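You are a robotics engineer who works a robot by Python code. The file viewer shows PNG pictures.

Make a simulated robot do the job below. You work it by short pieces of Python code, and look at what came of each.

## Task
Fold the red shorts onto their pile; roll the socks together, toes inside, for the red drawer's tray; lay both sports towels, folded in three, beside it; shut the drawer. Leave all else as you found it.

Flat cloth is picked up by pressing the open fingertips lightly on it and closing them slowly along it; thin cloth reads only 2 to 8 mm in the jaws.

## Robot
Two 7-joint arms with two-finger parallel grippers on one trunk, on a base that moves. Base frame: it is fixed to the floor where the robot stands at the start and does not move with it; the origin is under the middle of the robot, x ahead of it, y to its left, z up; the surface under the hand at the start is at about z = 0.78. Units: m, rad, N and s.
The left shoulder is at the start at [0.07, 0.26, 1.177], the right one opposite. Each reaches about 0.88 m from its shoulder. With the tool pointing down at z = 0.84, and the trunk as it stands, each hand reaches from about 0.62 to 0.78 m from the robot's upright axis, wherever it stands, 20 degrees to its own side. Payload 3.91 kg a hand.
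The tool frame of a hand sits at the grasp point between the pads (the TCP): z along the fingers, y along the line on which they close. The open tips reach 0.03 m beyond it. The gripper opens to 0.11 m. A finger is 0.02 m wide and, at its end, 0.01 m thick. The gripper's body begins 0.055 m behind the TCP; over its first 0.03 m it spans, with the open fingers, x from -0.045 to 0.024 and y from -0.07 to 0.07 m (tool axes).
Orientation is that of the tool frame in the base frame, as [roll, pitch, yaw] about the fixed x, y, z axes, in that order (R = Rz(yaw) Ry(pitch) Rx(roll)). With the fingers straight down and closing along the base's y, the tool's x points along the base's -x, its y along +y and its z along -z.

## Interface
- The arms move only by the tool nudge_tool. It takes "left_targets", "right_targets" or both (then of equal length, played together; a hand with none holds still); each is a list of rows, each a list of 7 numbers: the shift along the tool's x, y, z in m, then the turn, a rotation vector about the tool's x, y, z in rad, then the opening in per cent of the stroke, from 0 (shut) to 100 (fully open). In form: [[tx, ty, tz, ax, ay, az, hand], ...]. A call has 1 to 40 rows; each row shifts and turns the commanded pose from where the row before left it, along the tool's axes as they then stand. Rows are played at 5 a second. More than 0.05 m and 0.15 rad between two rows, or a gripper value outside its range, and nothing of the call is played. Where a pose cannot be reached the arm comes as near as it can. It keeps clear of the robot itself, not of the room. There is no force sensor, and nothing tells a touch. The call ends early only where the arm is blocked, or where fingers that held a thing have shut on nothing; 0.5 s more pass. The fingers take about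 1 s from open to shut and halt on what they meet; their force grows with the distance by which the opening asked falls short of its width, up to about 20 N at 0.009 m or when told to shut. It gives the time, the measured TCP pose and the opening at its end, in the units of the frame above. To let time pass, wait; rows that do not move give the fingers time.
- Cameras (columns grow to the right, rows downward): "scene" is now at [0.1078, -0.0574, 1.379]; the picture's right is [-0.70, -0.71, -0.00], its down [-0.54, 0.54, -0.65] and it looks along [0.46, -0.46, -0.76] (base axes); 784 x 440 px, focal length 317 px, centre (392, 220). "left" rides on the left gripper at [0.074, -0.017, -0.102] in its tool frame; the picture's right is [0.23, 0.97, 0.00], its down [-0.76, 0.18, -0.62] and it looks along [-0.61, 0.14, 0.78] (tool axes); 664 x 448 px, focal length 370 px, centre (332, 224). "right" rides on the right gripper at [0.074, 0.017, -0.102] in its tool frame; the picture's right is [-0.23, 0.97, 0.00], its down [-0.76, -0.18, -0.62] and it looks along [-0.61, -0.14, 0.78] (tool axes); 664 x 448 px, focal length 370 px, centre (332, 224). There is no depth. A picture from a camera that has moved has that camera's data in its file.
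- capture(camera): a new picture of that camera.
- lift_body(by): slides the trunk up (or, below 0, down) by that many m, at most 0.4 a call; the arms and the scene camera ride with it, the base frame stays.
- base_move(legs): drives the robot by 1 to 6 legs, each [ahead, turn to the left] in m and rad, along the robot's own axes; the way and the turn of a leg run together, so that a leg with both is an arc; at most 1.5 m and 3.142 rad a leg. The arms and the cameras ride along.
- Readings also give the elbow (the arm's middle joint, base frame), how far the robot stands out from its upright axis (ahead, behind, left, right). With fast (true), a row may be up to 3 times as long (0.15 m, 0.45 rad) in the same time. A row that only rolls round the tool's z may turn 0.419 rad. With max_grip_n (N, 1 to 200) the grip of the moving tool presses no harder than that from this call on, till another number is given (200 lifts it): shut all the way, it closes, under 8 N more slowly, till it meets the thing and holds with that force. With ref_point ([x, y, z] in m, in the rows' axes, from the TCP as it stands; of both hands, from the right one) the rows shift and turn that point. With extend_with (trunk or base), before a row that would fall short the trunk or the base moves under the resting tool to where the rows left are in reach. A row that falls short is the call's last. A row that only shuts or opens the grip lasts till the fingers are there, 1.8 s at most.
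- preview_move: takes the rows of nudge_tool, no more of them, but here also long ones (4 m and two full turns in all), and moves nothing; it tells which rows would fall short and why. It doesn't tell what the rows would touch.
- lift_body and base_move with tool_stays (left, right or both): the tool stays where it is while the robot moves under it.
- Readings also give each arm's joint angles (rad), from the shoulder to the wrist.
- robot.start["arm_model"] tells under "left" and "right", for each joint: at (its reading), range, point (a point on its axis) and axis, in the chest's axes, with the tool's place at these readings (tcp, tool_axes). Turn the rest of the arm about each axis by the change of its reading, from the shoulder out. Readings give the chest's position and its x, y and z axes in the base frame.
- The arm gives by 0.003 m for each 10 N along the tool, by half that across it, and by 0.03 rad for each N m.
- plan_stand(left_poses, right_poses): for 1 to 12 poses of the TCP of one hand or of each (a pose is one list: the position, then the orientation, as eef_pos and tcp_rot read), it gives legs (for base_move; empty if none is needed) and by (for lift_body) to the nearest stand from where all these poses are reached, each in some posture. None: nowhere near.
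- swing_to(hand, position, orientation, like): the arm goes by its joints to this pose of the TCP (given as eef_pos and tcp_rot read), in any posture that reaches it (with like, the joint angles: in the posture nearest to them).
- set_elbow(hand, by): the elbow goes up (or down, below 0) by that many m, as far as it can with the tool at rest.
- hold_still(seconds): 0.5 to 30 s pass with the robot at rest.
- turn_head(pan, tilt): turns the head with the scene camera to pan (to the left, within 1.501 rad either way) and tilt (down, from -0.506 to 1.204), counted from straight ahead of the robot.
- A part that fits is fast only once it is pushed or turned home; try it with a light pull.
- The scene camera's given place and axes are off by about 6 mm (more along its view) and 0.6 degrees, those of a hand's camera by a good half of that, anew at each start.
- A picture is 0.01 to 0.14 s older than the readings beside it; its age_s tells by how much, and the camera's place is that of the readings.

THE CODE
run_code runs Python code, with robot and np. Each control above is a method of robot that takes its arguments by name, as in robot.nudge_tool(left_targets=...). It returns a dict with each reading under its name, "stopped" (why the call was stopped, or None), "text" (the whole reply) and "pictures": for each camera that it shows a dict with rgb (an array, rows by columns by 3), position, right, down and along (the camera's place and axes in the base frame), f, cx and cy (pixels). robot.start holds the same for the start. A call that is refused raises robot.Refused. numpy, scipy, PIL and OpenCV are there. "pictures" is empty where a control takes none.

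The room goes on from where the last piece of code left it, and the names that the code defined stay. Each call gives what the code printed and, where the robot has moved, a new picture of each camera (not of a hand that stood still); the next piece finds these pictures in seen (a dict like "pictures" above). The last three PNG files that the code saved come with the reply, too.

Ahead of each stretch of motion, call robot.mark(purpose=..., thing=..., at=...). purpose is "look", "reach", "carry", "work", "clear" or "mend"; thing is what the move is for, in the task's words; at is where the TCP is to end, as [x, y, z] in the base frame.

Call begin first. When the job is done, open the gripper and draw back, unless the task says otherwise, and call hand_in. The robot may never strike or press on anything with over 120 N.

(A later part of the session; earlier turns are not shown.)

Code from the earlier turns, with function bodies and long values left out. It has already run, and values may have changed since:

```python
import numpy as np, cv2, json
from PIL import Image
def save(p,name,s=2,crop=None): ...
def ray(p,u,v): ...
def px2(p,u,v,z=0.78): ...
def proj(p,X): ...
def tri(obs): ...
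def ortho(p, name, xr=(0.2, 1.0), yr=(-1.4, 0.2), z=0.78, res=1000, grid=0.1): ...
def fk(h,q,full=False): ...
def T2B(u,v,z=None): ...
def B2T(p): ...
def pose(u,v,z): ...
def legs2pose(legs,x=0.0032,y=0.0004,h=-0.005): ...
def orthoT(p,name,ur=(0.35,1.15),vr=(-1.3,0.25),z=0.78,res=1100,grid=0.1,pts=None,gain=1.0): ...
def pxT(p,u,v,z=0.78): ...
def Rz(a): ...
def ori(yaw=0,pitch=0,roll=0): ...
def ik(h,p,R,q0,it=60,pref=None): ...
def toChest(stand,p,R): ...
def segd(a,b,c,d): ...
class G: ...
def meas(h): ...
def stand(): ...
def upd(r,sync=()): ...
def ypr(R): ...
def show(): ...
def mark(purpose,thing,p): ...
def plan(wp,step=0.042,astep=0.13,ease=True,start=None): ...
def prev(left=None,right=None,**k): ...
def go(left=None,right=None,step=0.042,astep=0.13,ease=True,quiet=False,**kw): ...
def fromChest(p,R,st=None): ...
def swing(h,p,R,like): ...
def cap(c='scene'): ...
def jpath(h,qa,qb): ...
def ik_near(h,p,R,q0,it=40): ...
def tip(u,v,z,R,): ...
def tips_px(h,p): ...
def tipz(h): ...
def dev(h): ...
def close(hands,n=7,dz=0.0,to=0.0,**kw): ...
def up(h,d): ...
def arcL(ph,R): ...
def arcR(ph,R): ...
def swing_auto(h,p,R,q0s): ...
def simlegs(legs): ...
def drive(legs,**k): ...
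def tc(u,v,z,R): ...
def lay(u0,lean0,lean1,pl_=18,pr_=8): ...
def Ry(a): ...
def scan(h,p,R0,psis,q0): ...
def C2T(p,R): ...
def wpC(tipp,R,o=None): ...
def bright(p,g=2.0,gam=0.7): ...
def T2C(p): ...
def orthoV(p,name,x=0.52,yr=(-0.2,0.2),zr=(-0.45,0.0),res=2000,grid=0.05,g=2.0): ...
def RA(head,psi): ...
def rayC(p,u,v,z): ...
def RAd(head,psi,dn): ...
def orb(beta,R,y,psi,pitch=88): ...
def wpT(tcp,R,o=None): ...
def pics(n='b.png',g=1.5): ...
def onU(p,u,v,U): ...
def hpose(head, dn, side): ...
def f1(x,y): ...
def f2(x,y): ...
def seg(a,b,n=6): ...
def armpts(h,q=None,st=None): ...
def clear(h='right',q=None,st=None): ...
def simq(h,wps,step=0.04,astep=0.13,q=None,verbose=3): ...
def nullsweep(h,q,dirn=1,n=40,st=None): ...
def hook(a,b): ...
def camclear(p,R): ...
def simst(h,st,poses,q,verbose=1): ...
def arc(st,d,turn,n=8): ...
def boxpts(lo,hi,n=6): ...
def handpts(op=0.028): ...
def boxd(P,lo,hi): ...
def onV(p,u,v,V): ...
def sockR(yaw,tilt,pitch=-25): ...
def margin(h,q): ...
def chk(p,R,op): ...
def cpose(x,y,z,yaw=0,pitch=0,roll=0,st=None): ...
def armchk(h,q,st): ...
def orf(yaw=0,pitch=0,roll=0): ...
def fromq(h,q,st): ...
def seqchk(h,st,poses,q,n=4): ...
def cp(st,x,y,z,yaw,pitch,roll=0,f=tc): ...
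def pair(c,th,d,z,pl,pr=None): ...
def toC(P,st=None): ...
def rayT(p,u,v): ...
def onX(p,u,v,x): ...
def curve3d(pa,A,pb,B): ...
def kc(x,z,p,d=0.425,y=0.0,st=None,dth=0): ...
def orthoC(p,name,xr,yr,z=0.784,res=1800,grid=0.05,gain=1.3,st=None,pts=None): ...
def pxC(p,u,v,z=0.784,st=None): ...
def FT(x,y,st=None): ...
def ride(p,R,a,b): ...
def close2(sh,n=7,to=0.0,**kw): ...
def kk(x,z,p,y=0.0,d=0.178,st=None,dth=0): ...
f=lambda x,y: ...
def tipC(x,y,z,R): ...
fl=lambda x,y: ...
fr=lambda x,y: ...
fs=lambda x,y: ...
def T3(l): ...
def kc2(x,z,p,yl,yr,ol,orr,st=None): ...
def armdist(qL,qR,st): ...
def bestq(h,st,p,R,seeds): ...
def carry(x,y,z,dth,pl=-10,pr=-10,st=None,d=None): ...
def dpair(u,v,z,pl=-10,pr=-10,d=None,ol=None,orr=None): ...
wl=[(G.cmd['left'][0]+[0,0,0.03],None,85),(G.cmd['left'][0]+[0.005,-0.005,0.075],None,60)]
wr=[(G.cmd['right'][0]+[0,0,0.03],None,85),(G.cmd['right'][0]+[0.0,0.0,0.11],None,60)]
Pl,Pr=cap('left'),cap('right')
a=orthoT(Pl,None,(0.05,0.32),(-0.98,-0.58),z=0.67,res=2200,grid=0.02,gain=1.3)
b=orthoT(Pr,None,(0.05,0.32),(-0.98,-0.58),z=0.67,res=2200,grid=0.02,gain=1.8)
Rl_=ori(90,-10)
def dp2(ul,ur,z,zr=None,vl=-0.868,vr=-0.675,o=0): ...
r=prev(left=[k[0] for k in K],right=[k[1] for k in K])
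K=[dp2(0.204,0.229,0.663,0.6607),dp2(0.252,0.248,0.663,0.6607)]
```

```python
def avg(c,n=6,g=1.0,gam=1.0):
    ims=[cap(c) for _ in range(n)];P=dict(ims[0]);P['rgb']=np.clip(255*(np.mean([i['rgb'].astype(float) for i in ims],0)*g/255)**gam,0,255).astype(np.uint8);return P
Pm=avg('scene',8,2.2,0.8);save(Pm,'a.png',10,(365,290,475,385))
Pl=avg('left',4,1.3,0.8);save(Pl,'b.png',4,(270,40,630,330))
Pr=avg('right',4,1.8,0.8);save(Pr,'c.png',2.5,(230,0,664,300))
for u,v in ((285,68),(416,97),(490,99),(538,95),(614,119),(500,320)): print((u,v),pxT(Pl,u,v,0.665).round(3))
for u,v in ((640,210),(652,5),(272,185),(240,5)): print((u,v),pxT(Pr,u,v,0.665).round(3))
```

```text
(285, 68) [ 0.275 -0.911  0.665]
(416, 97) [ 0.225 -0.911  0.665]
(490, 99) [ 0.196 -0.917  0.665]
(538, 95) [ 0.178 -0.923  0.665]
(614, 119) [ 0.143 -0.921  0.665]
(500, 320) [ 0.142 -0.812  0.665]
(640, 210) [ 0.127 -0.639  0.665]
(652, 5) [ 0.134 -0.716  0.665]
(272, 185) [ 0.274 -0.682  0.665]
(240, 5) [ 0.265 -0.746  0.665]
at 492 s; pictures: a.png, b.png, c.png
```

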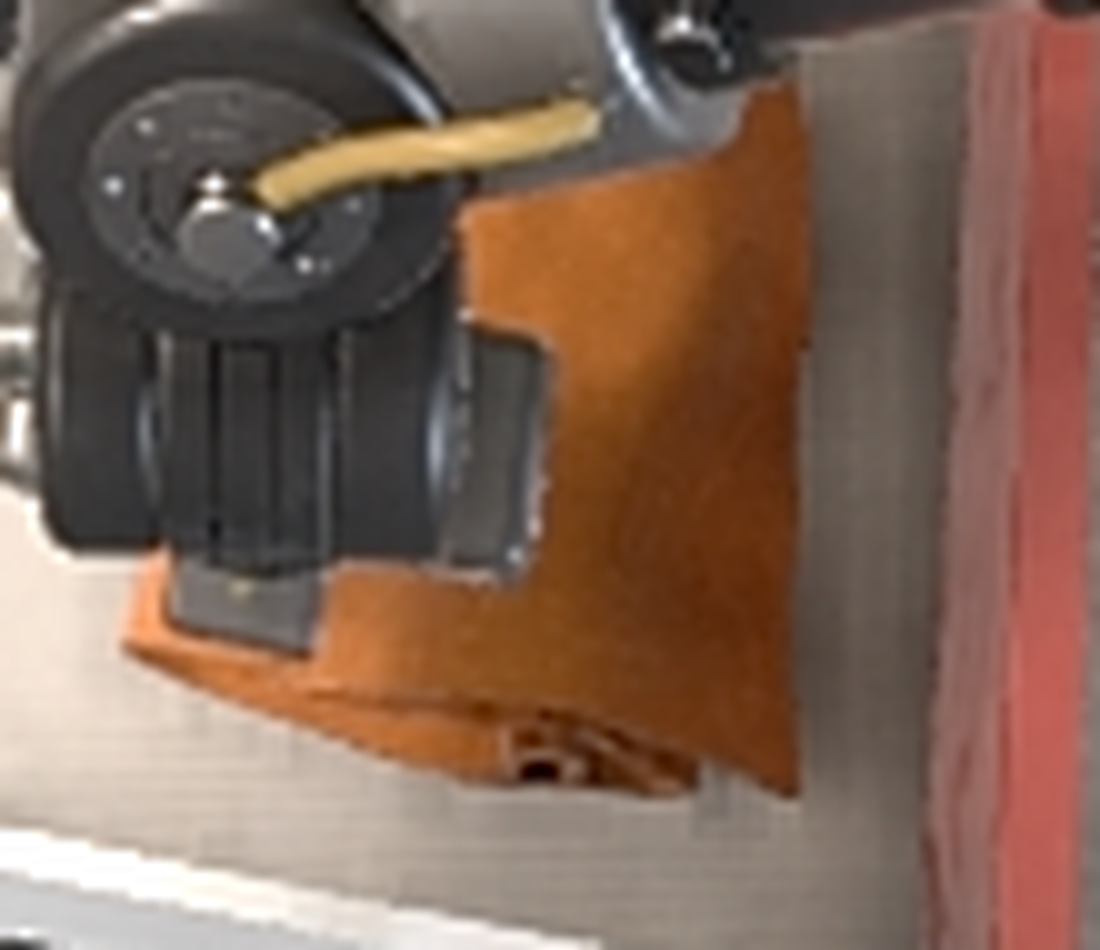

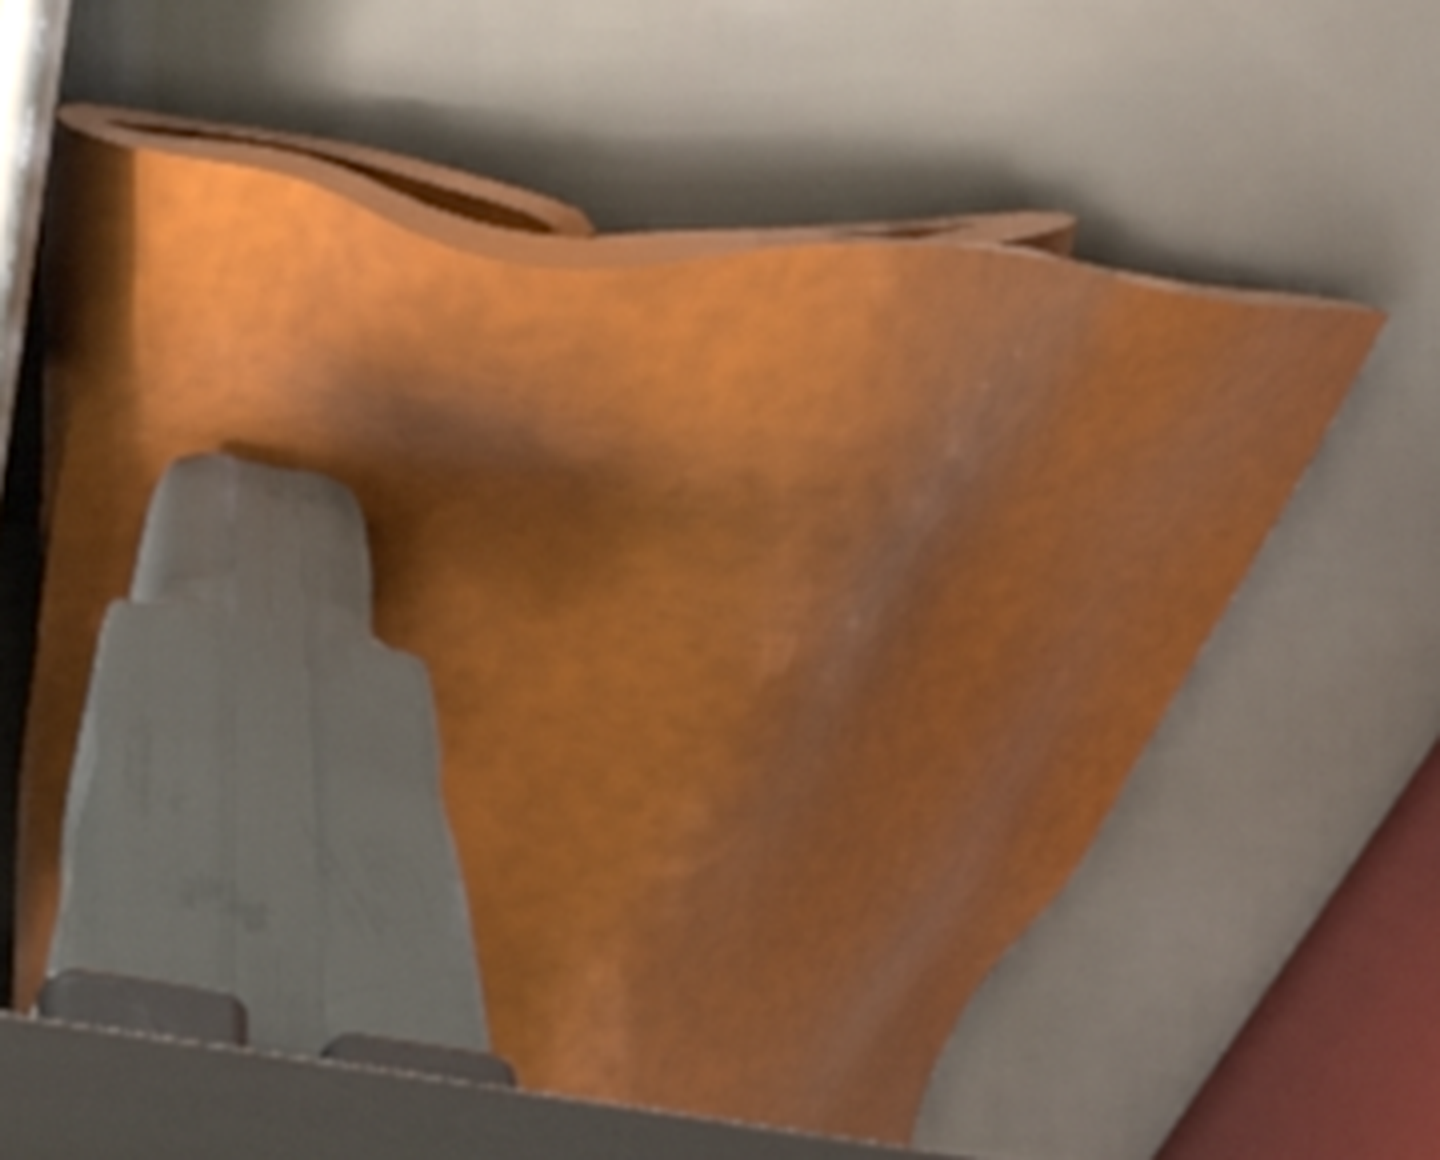

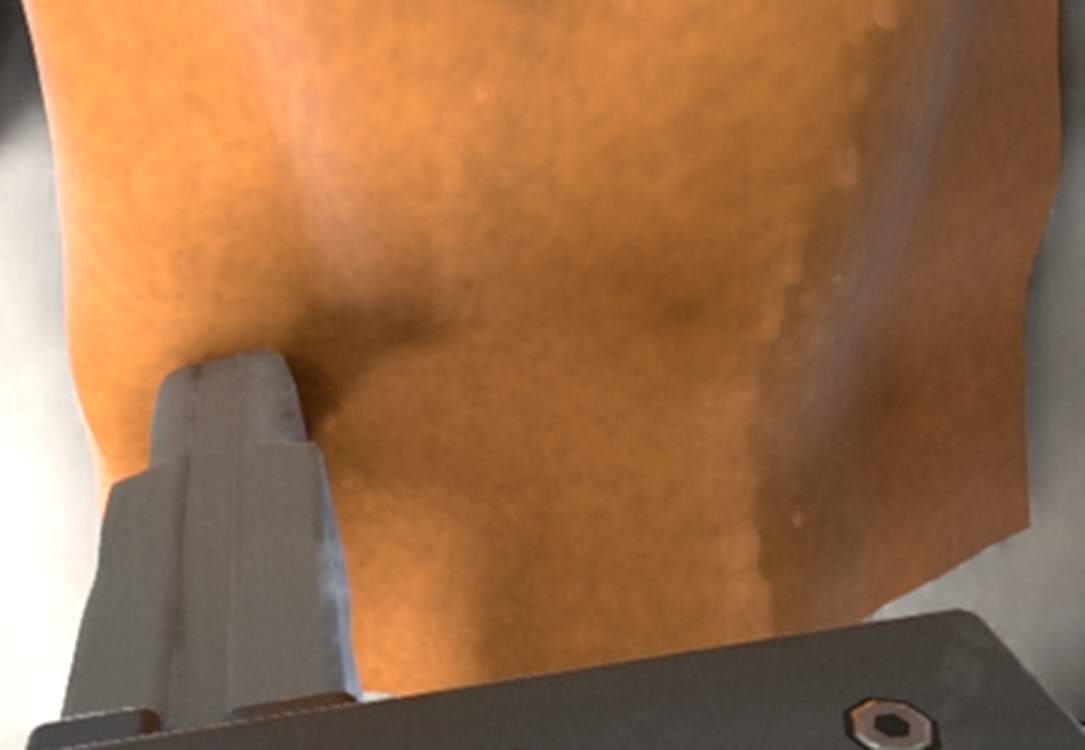

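```python
show()
ps=avg('scene');pl_=avg('left');pr_=avg('right')
save(ps,'s.png',2);save(pl_,'l.png',2);save(pr_,'r.png',2)
```

```text
t 491.2 stand [  0.189  -0.344 -88.223   1.255]
  left [ 0.2503 -0.8719  0.6967] [ 90.1 -10.1   0.3] open 0.0 dev [-1.7  0.8  2.4] q [ 1.18 -0.02 -2.08  1.08 -0.87 -0.28 -0.46] elb [ 0.43 -0.75  1.1 ]
  right [ 0.2479 -0.6793  0.6937] [ 90.  -10.2  -0.1] open 0.0 dev [-0.1  0.3  1.7] q [ 1.04 -0.22 -2.09  1.42 -1.13 -0.63  0.15] elb [ 0.05 -0.73  1.06]
at 492 s; pictures: s.png, l.png, r.png
```

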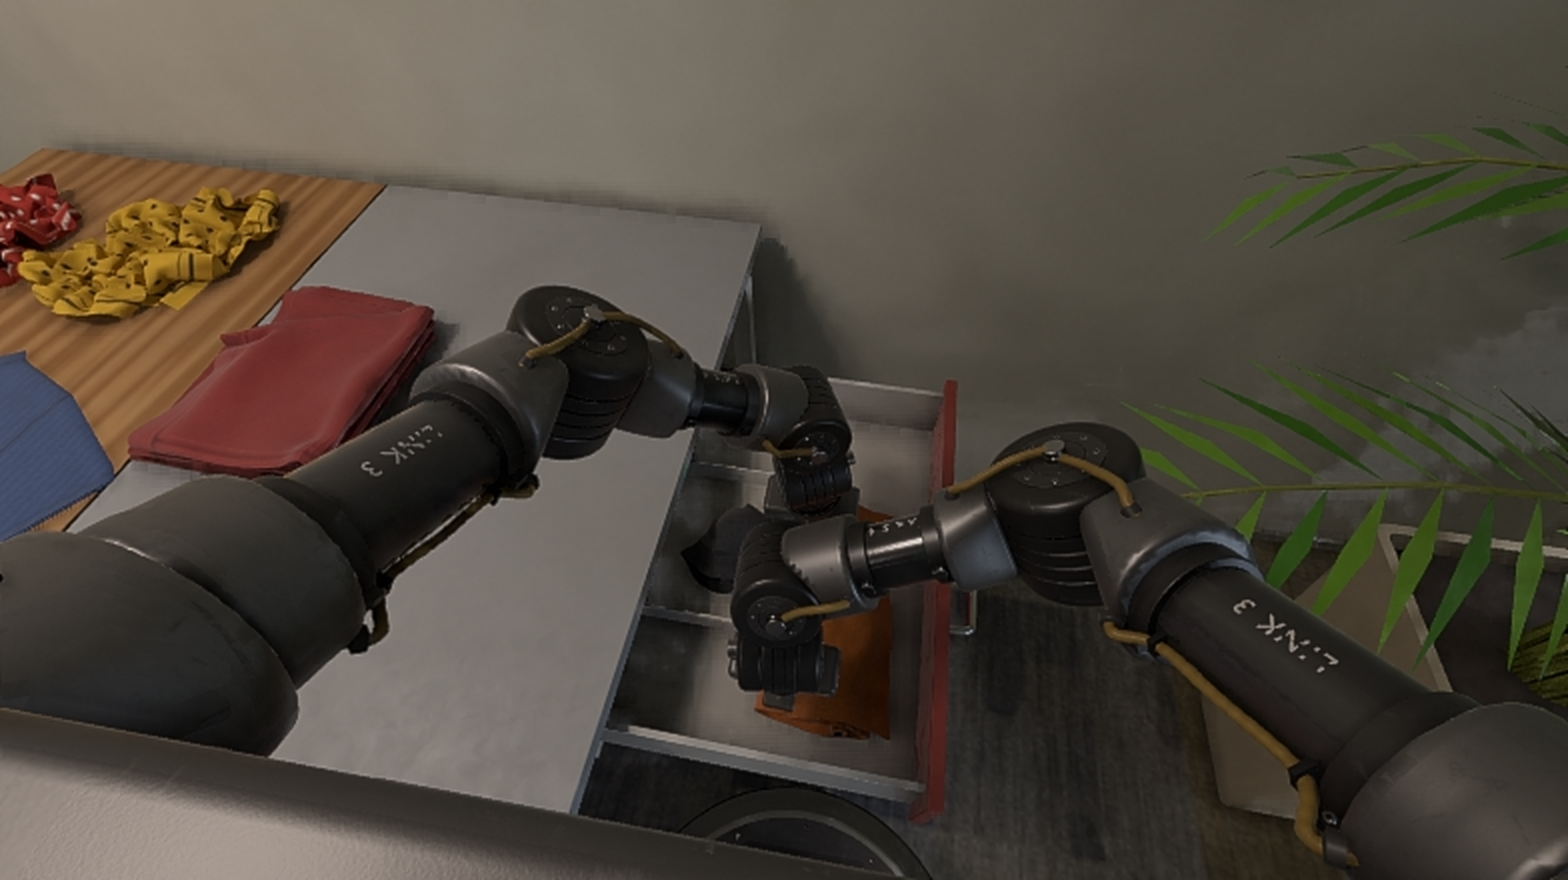

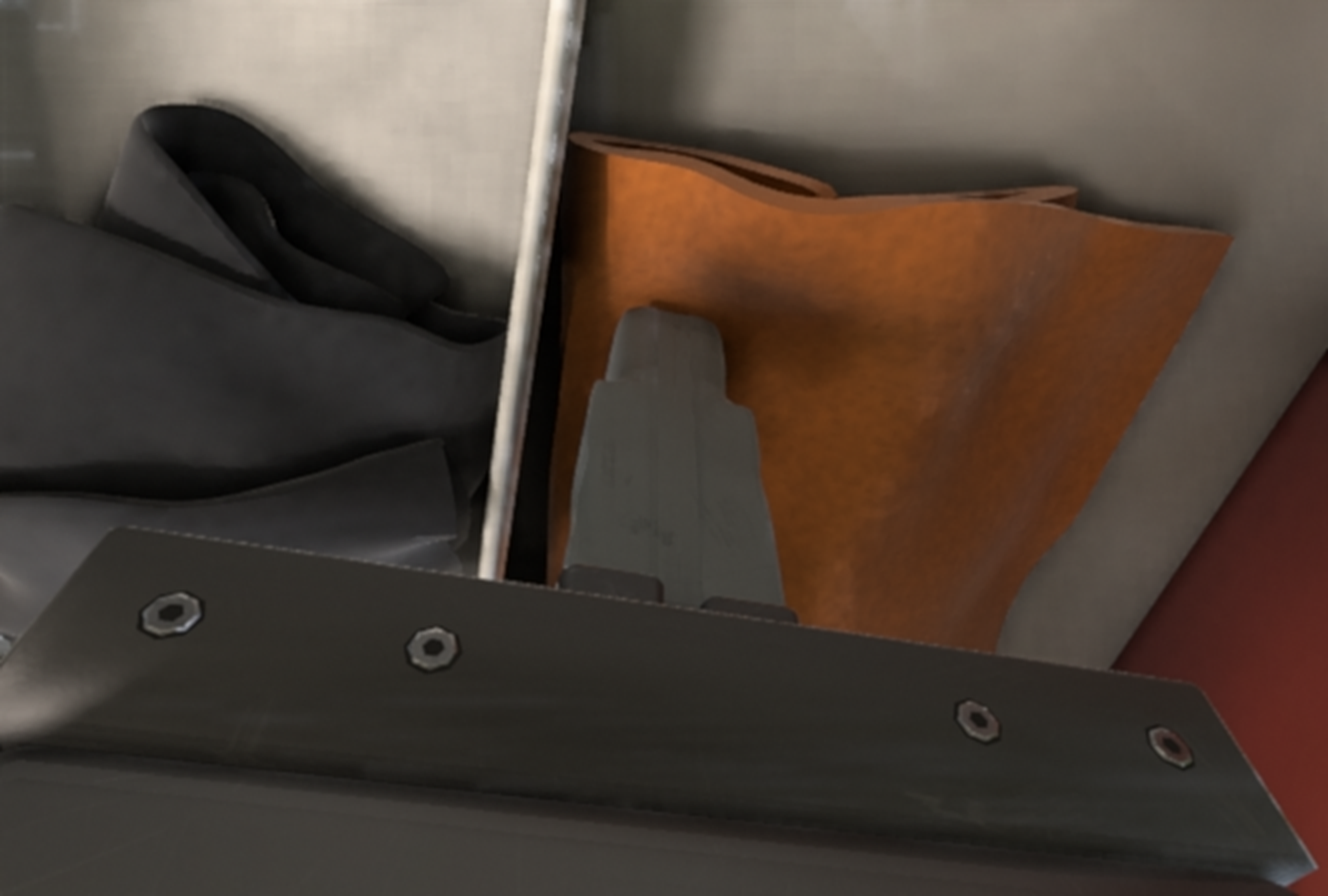

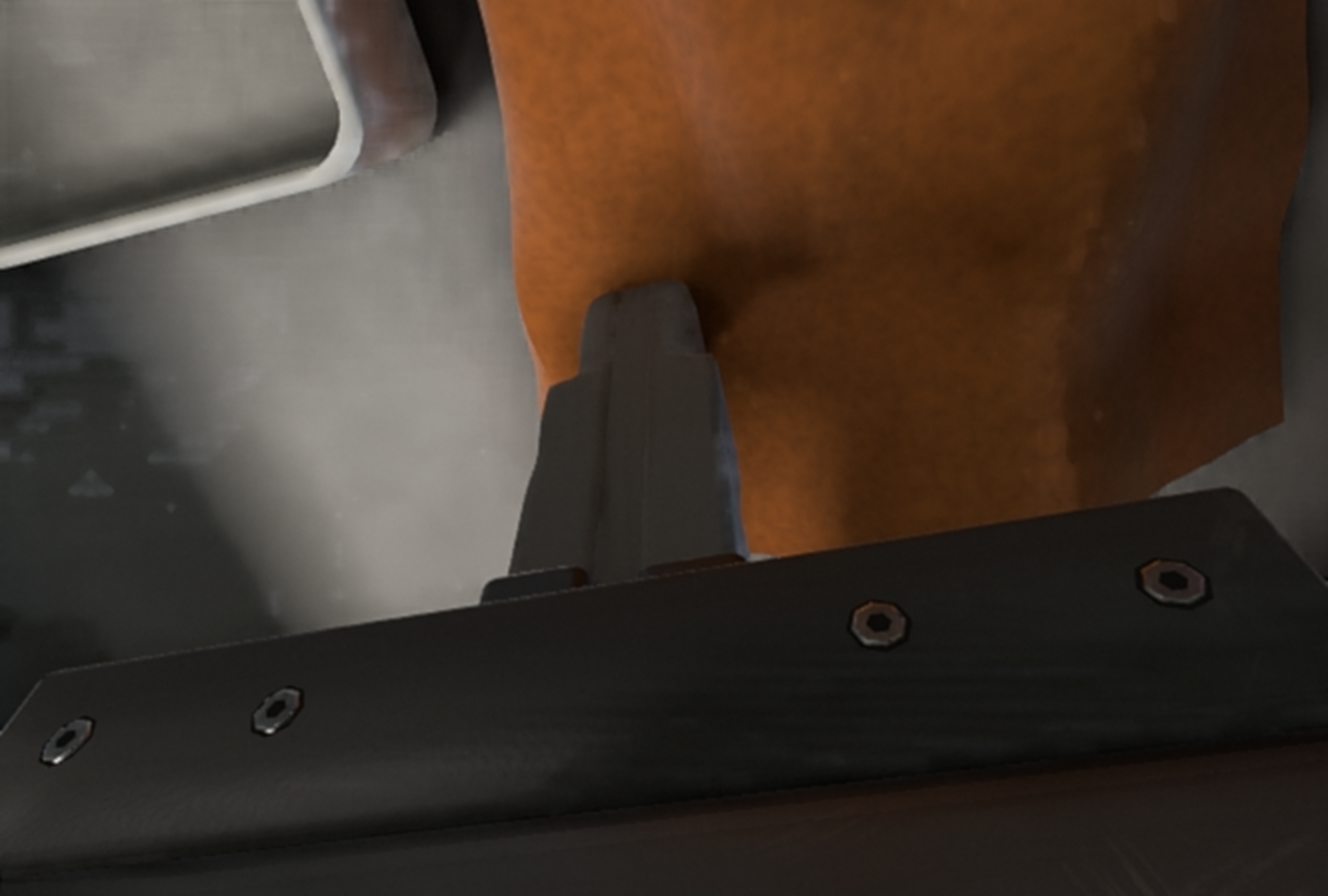

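```python
show()
ps=avg('scene',10,1.6,0.8)
save(ps,'s.png',10,crop=(360,310,470,390))
orthoT(ps,'o.png',ur=(0.05,0.45),vr=(-1.12,-0.55),z=0.665,res=2000,grid=0.05)
print(B2T(np.array(ps['position'])))
```

```text
t 491.2 stand [  0.189  -0.344 -88.223   1.255]
  left [ 0.2503 -0.8719  0.6967] [ 90.1 -10.1   0.3] open 0.0 dev [-1.7  0.8  2.4] q [ 1.18 -0.02 -2.08  1.08 -0.87 -0.28 -0.46] elb [ 0.43 -0.75  1.1 ]
  right [ 0.2479 -0.6793  0.6937] [ 90.  -10.2  -0.1] open 0.0 dev [-0.1  0.3  1.7] q [ 1.04 -0.22 -2.09  1.42 -1.13 -0.63  0.15] elb [ 0.05 -0.73  1.06]
[ 0.20485989 -0.469969    1.4513    ]
at 492 s; pictures: s.png, o.png
```

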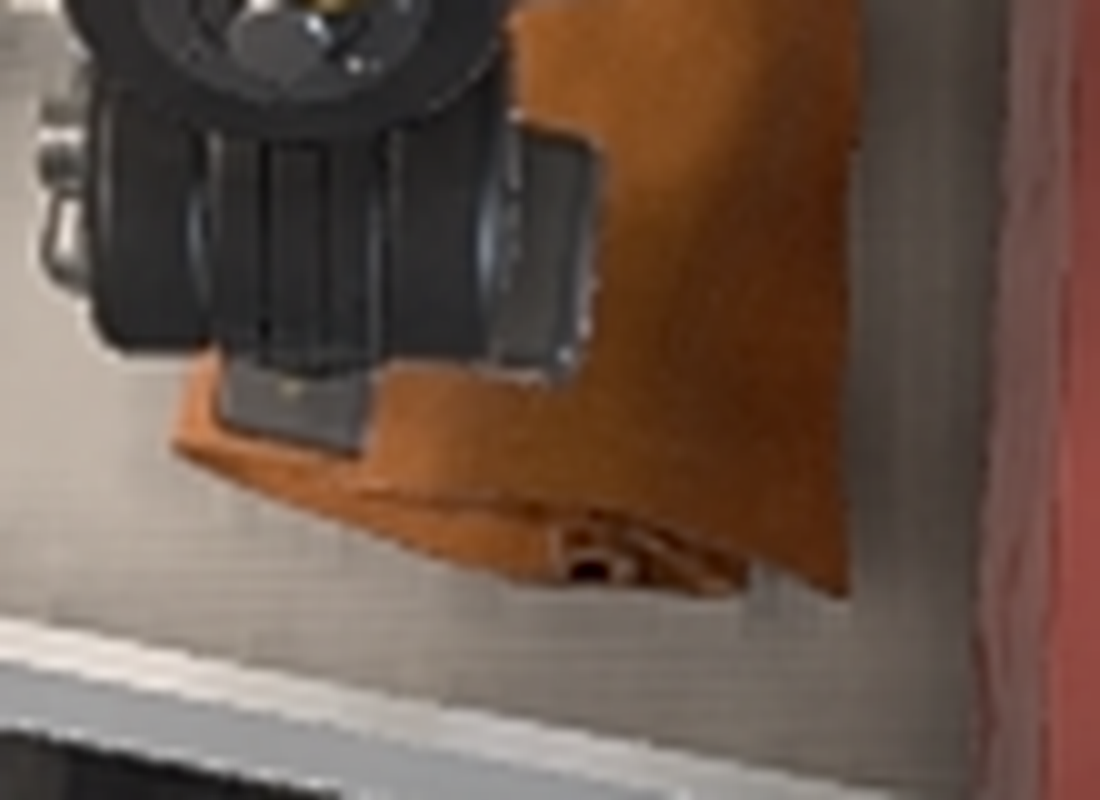

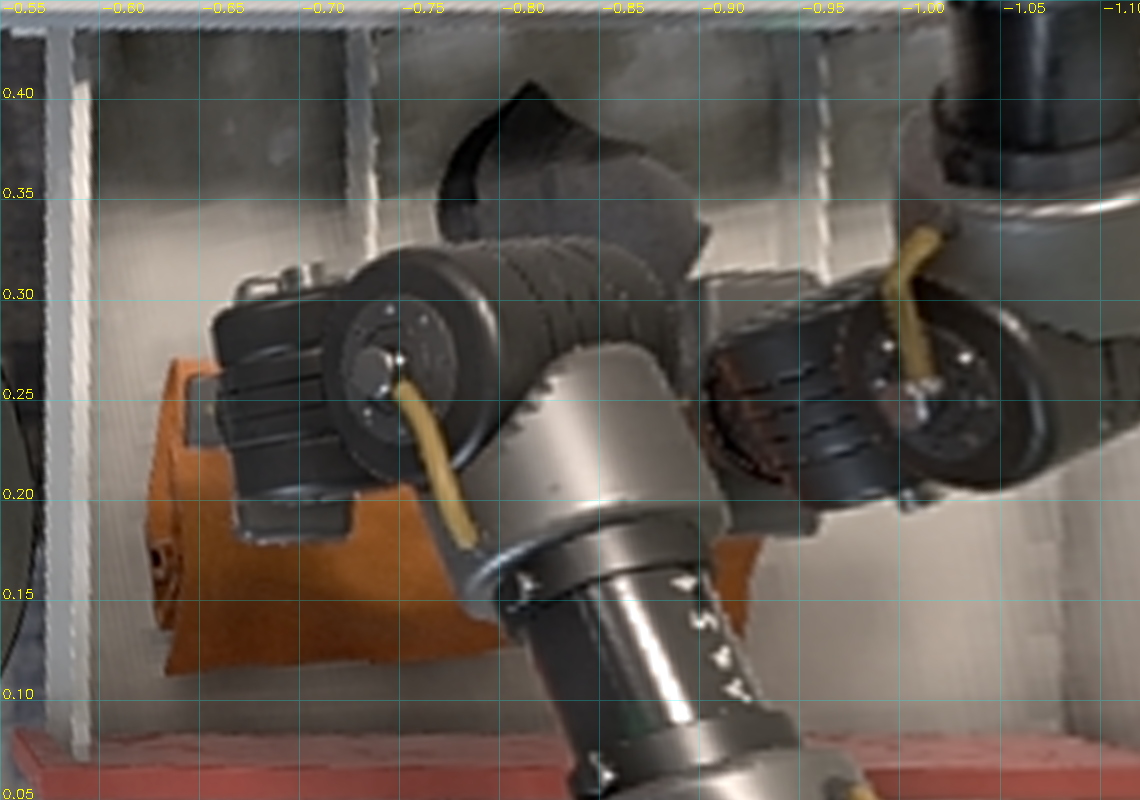

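```python
for nm,P,pts in (('R',pr_,[(1283,420,0.657),(1283,230,0.657),(1305,150,0.657),(1305,0,0.657),(1078,500,0.68),(1078,500,0.69),(1070,330,0.685),(1140,140,0.685),(515,250,0.662),(482,0,0.662),(432,110,0.657)]),
                 ('L',pl_,[(1230,238,0.657),(1075,192,0.658),(835,192,0.66),(835,192,0.67),(575,138,0.662),(800,205,0.675),(1000,203,0.675),(1000,650,0.657),(1020,580,0.657),(1070,520,0.657),(1115,668,0.655),(1328,352,0.655)])):
    print(nm,B2T(np.array(P['position'])).round(3))
    for x,y,z in pts: print('  ',x,y,z,pxT(P,x/2,y/2,z).round(3))
a=avg('left',10,1.3,0.8);save(a,'l.png',4,crop=(270,50,640,200))
orthoT(a,'o.png',ur=(0.08,0.32),vr=(-0.98,-0.72),z=0.66,res=3500,grid=0.02)
b=avg('right',10,1.5,0.8)
orthoT(b,'o2.png',ur=(0.08,0.32),vr=(-0.82,-0.58),z=0.66,res=3500,grid=0.02)
```

```text
R [ 0.23  -0.733  0.807]
   1283 420 0.657 [ 0.12  -0.634  0.657]
   1283 230 0.657 [ 0.127 -0.677  0.657]
   1305 150 0.657 [ 0.125 -0.692  0.657]
   1305 0 0.657 [ 0.129 -0.717  0.657]
   1078 500 0.68 [ 0.173 -0.638  0.68 ]
   1078 500 0.69 [ 0.177 -0.646  0.69 ]
   1070 330 0.685 [ 0.177 -0.677  0.685]
   1140 140 0.685 [ 0.168 -0.706  0.685]
   515 250 0.662 [ 0.273 -0.706  0.662]
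   482 0 0.662 [ 0.265 -0.748  0.662]
   432 110 0.657 [ 0.281 -0.734  0.657]
L [ 0.268 -0.927  0.81 ]
   1230 238 0.657 [ 0.136 -0.921  0.657]
   1075 192 0.658 [ 0.174 -0.922  0.658]
   835 192 0.66 [ 0.223 -0.911  0.66 ]
   835 192 0.67 [ 0.226 -0.912  0.67 ]
   575 138 0.662 [ 0.274 -0.91   0.662]
   800 205 0.675 [ 0.233 -0.91   0.675]
   1000 203 0.675 [ 0.197 -0.918  0.675]
   1000 650 0.657 [ 0.133 -0.802  0.657]
   1020 580 0.657 [ 0.139 -0.827  0.657]
   1070 520 0.657 [ 0.135 -0.848  0.657]
   1115 668 0.655 [ 0.093 -0.8    0.655]
   1328 352 0.655 [ 0.095 -0.902  0.655]
at 492 s; pictures: l.png, o.png, o2.png
```

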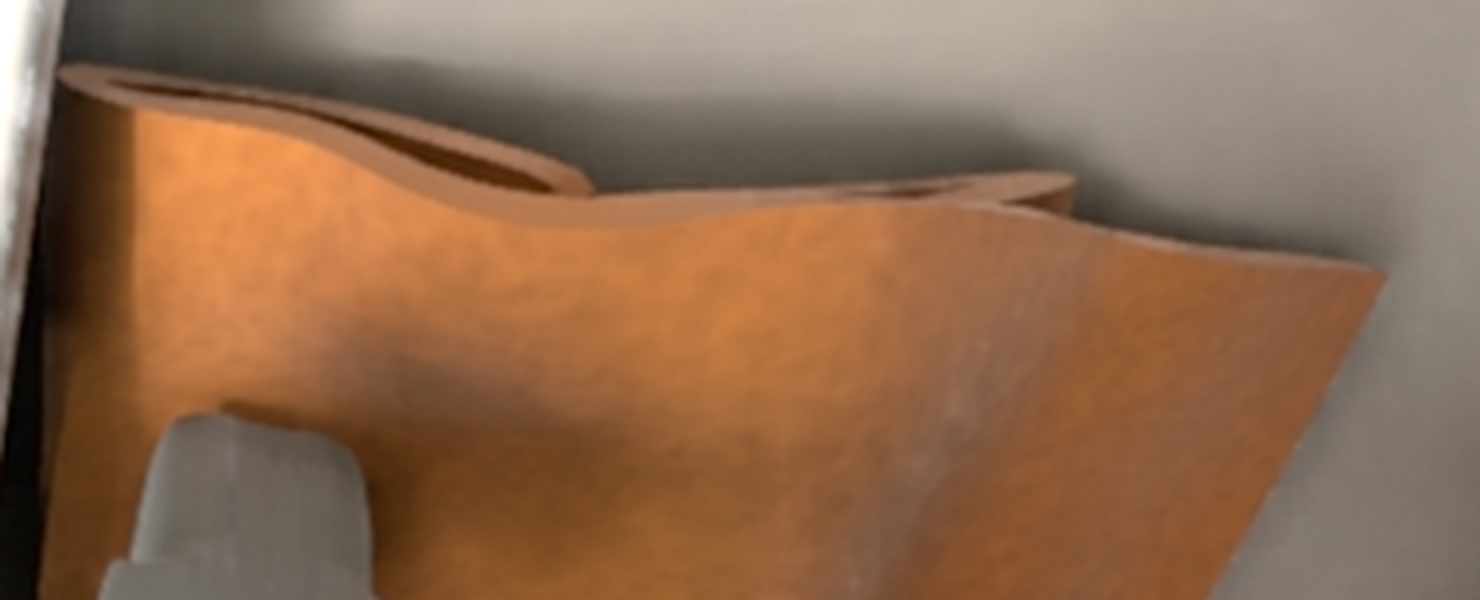

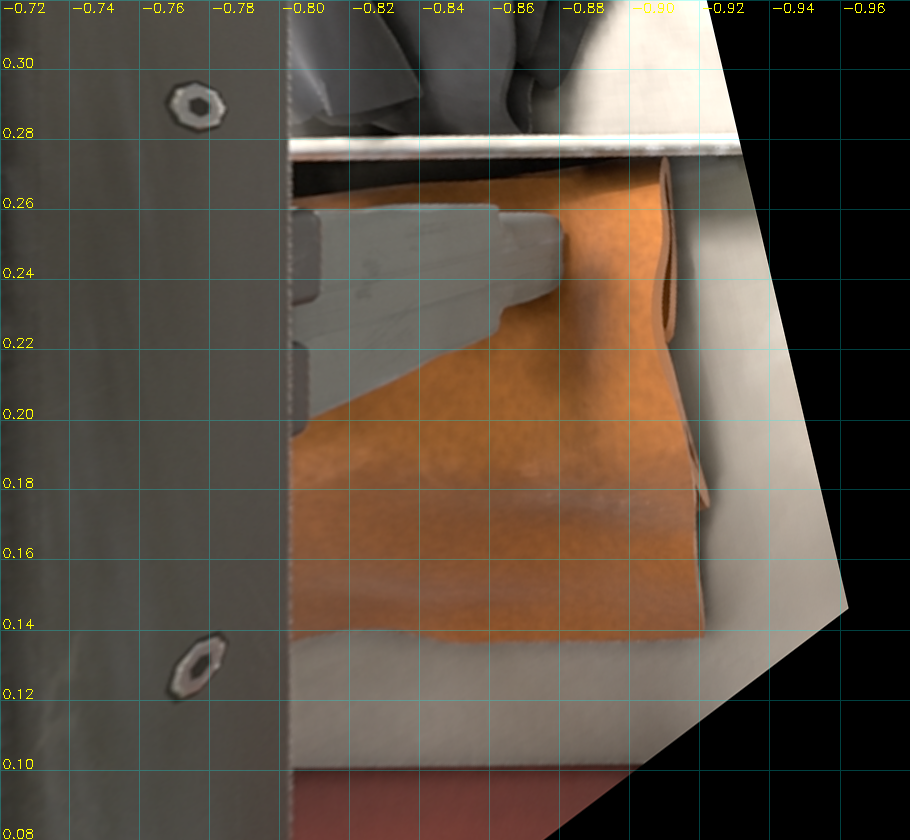

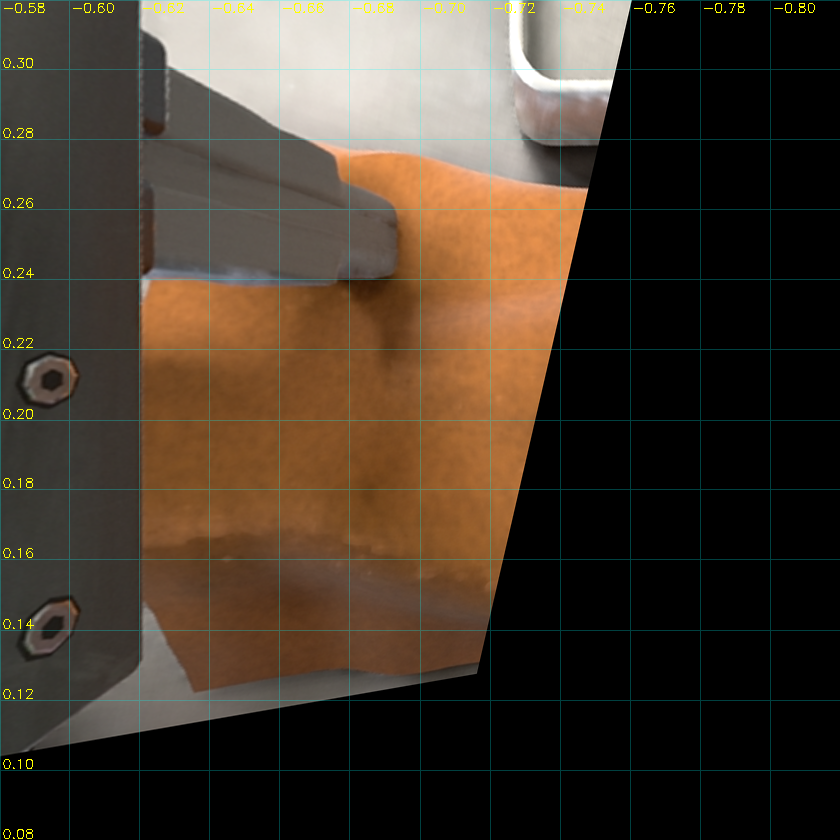

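```python
def sp(rearL,frontL,rearR,frontR,z,zr=None,vl=-0.868,vr=-0.675):
    oL=(rearL-frontL-0.01)/0.11*100;oR=(rearR-frontR-0.01)/0.11*100
    return (tip((rearL+frontL)/2,vl,z,Rl_),Rl_,oL),(tip((rearR+frontR)/2,vr,zr or z,Rl_),Rl_,oR)
print(G.cmd['left'][0],tip(0.25,-0.868,0.663,Rl_),ypr(Rl_))
W=[dp2(0.25,0.248,0.69),sp(0.25,0.178,0.235,0.157,0.70),sp(0.25,0.178,0.235,0.157,0.688)]
mark('mend','orange towel',W[-1][0][0])
r=prev(left=[w[0] for w in W],right=[w[1] for w in W],step=0.03)
if 'every row' in r['text']:
    go(left=[w[0] for w in W],right=[w[1] for w in W],step=0.03)
    print(clear('right'))
    a=avg('left',6,1.3,0.8);b=avg('right',6,1.5,0.8);save(a,'l.png',2);save(b,'r.png',2)
```

```text
[ 0.252      -0.87263863  0.69428071] [ 0.25       -0.87263863  0.69428071] [ 90. -10.   0.]
6 rows: every row is in reach
t 493.2 stand [  0.189  -0.344 -88.223   1.255]
  left [ 0.2138 -0.8723  0.7198] [ 89.9 -10.    0. ] open 0.0618 dev [-0.2  0.3  0.5] q [ 1.2  -0.1  -2.04  1.05 -0.95 -0.28 -0.41] elb [ 0.4  -0.75  1.11]
  right [ 0.1957 -0.6784  0.7198] [90.1 -9.8  0.3] open 0.0678 dev [-0.3  1.2  0.5] q [ 1.09 -0.09 -2.07  1.66 -1.22 -0.68  0.25] elb [ 0.01 -0.75  1.07]
(np.float64(0.105), array([ 0.  , -0.75,  1.07]))
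at 493 s; pictures: scene, right, left, l.png, r.png
```

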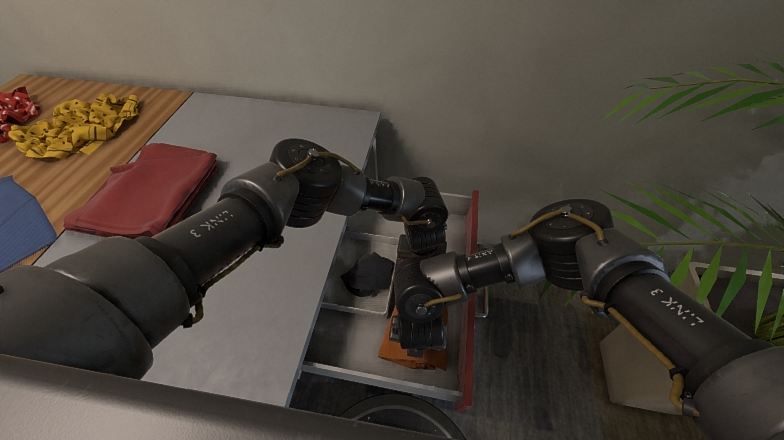

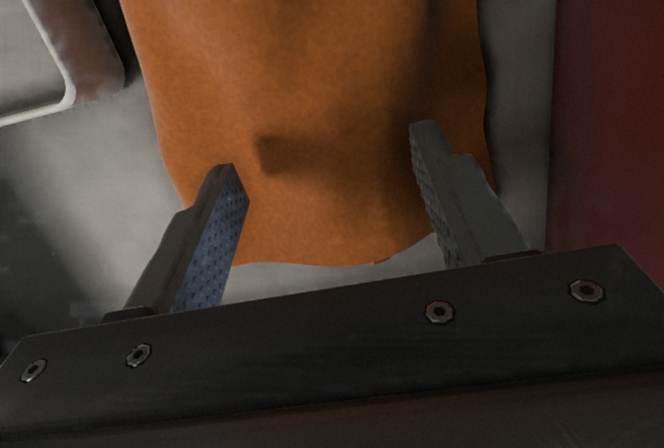

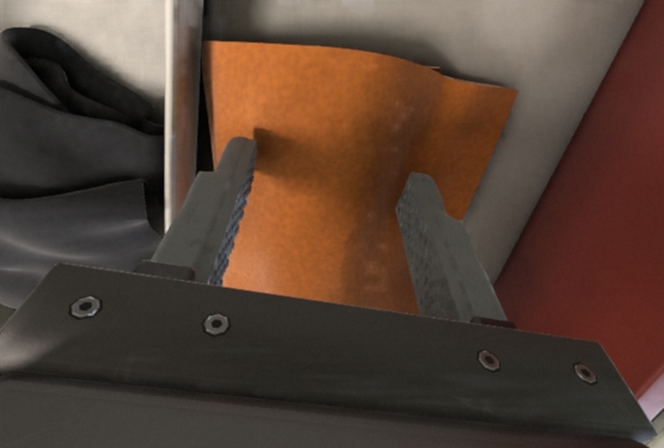

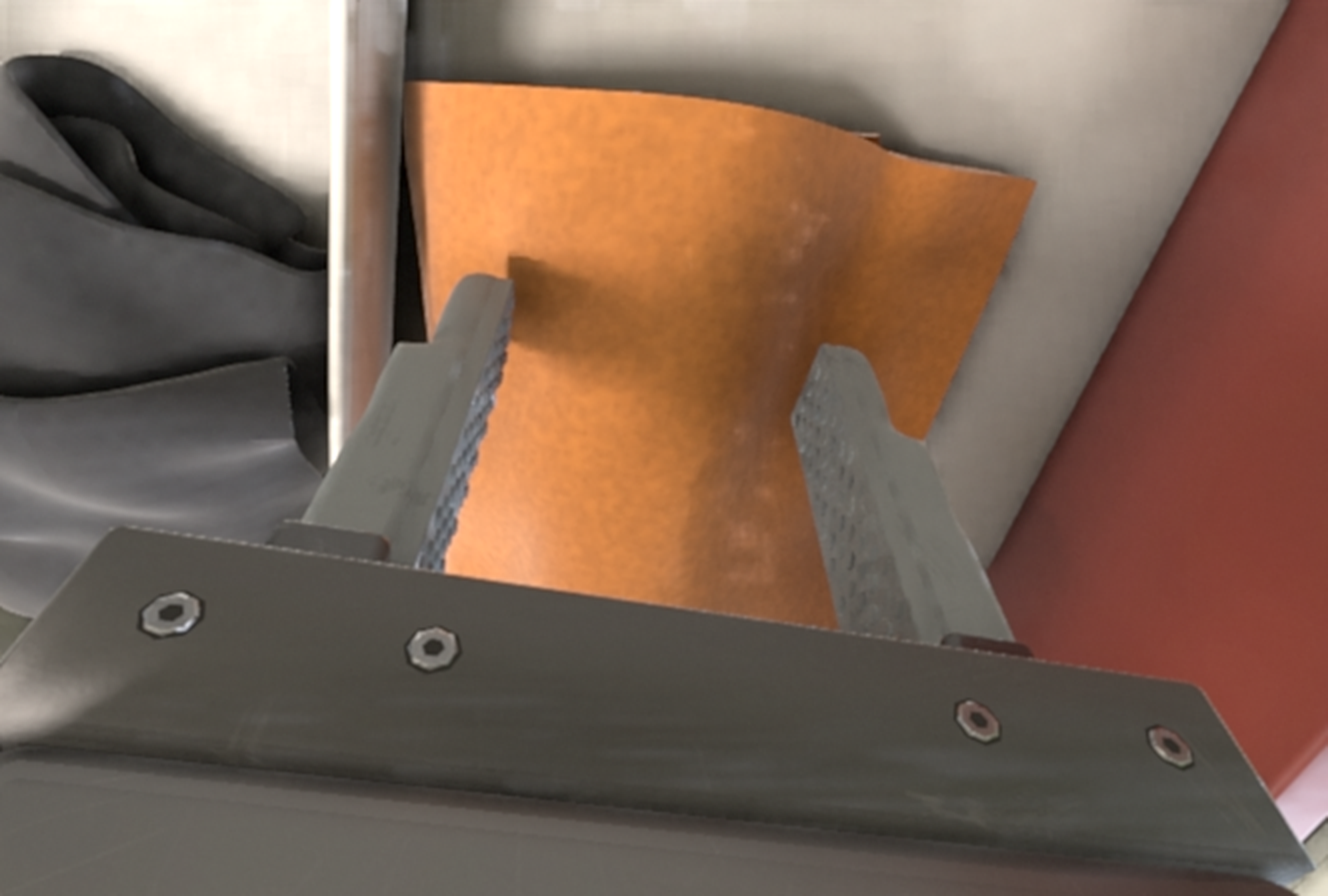

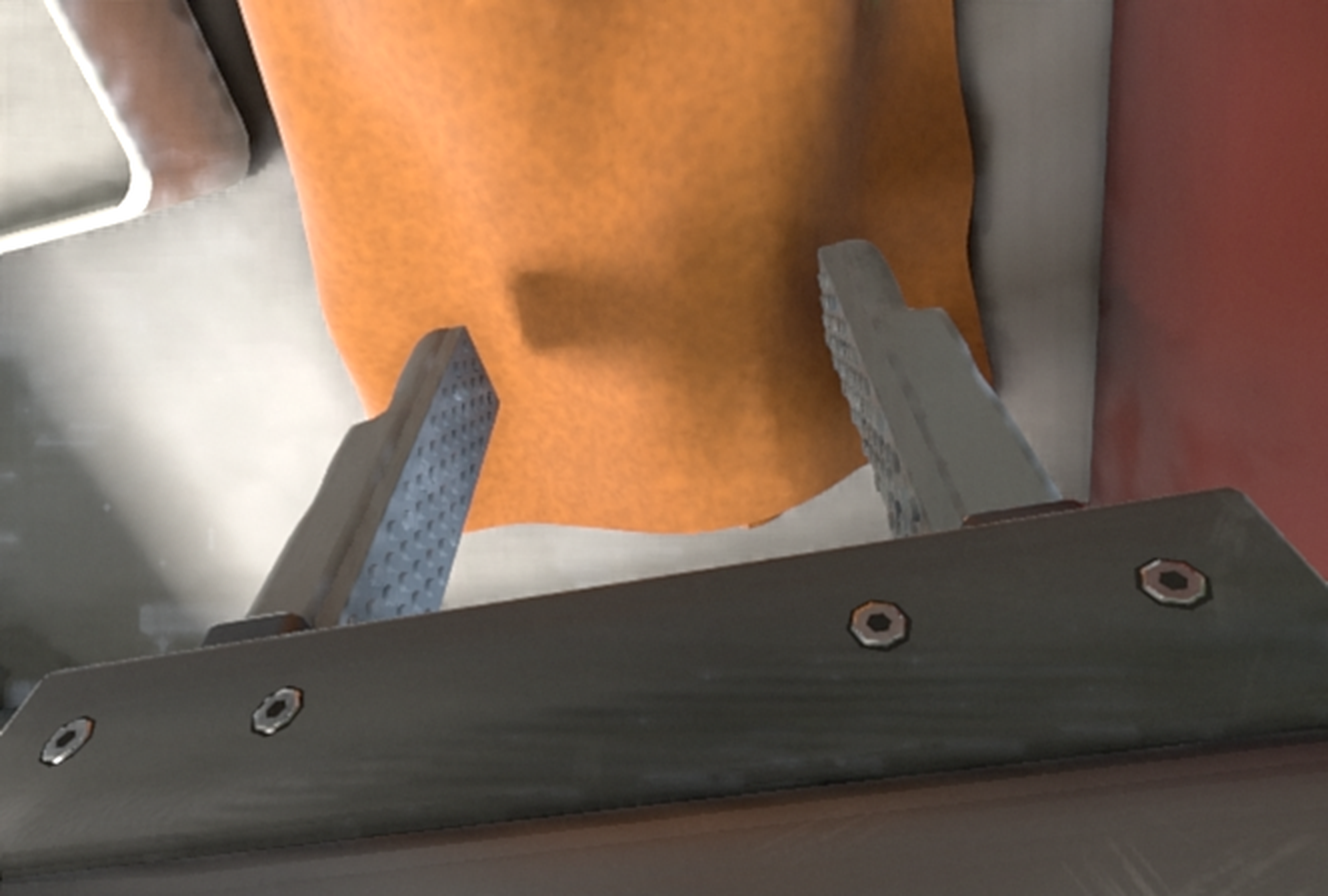

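```python
print(pxT(a,878/2,133/2,0.658),pxT(a,1035/2,181/2,0.657))
W=[sp(0.252,0.180,0.235,0.157,0.672),sp(0.252,0.180,0.235,0.157,0.661)]
go(left=[w[0] for w in W],right=[w[1] for w in W],step=0.012)
print(tipz('left'),tipz('right'))
a=avg('left',6,1.3,0.8);b=avg('right',6,1.5,0.8);save(a,'l.png',2);save(b,'r.png',2)
```

```text
[ 0.17350237 -0.92320854  0.658     ] [ 0.1336092  -0.92156802  0.657     ]
t 494.3 stand [  0.189  -0.344 -88.223   1.256]
  left [ 0.2159 -0.8717  0.6961] [ 89.9 -10.1   0. ] open 0.0615 dev [-0.1  0.9  3.8] q [ 1.15 -0.12 -2.07  0.96 -0.9  -0.26 -0.46] elb [ 0.39 -0.74  1.09]
  right [ 0.1964 -0.6789  0.6944] [ 90.1 -10.1   0.3] open 0.0678 dev [0.4 0.8 2.1] q [ 1.05 -0.09 -2.09  1.57 -1.14 -0.69  0.16] elb [ 0.   -0.74  1.06]
[np.float64(0.6647989809664538), np.float64(0.6648260520903055)] [np.float64(0.6629097961370088), np.float64(0.663316155854105)]
at 494 s; pictures: scene, right, left, l.png, r.png
```

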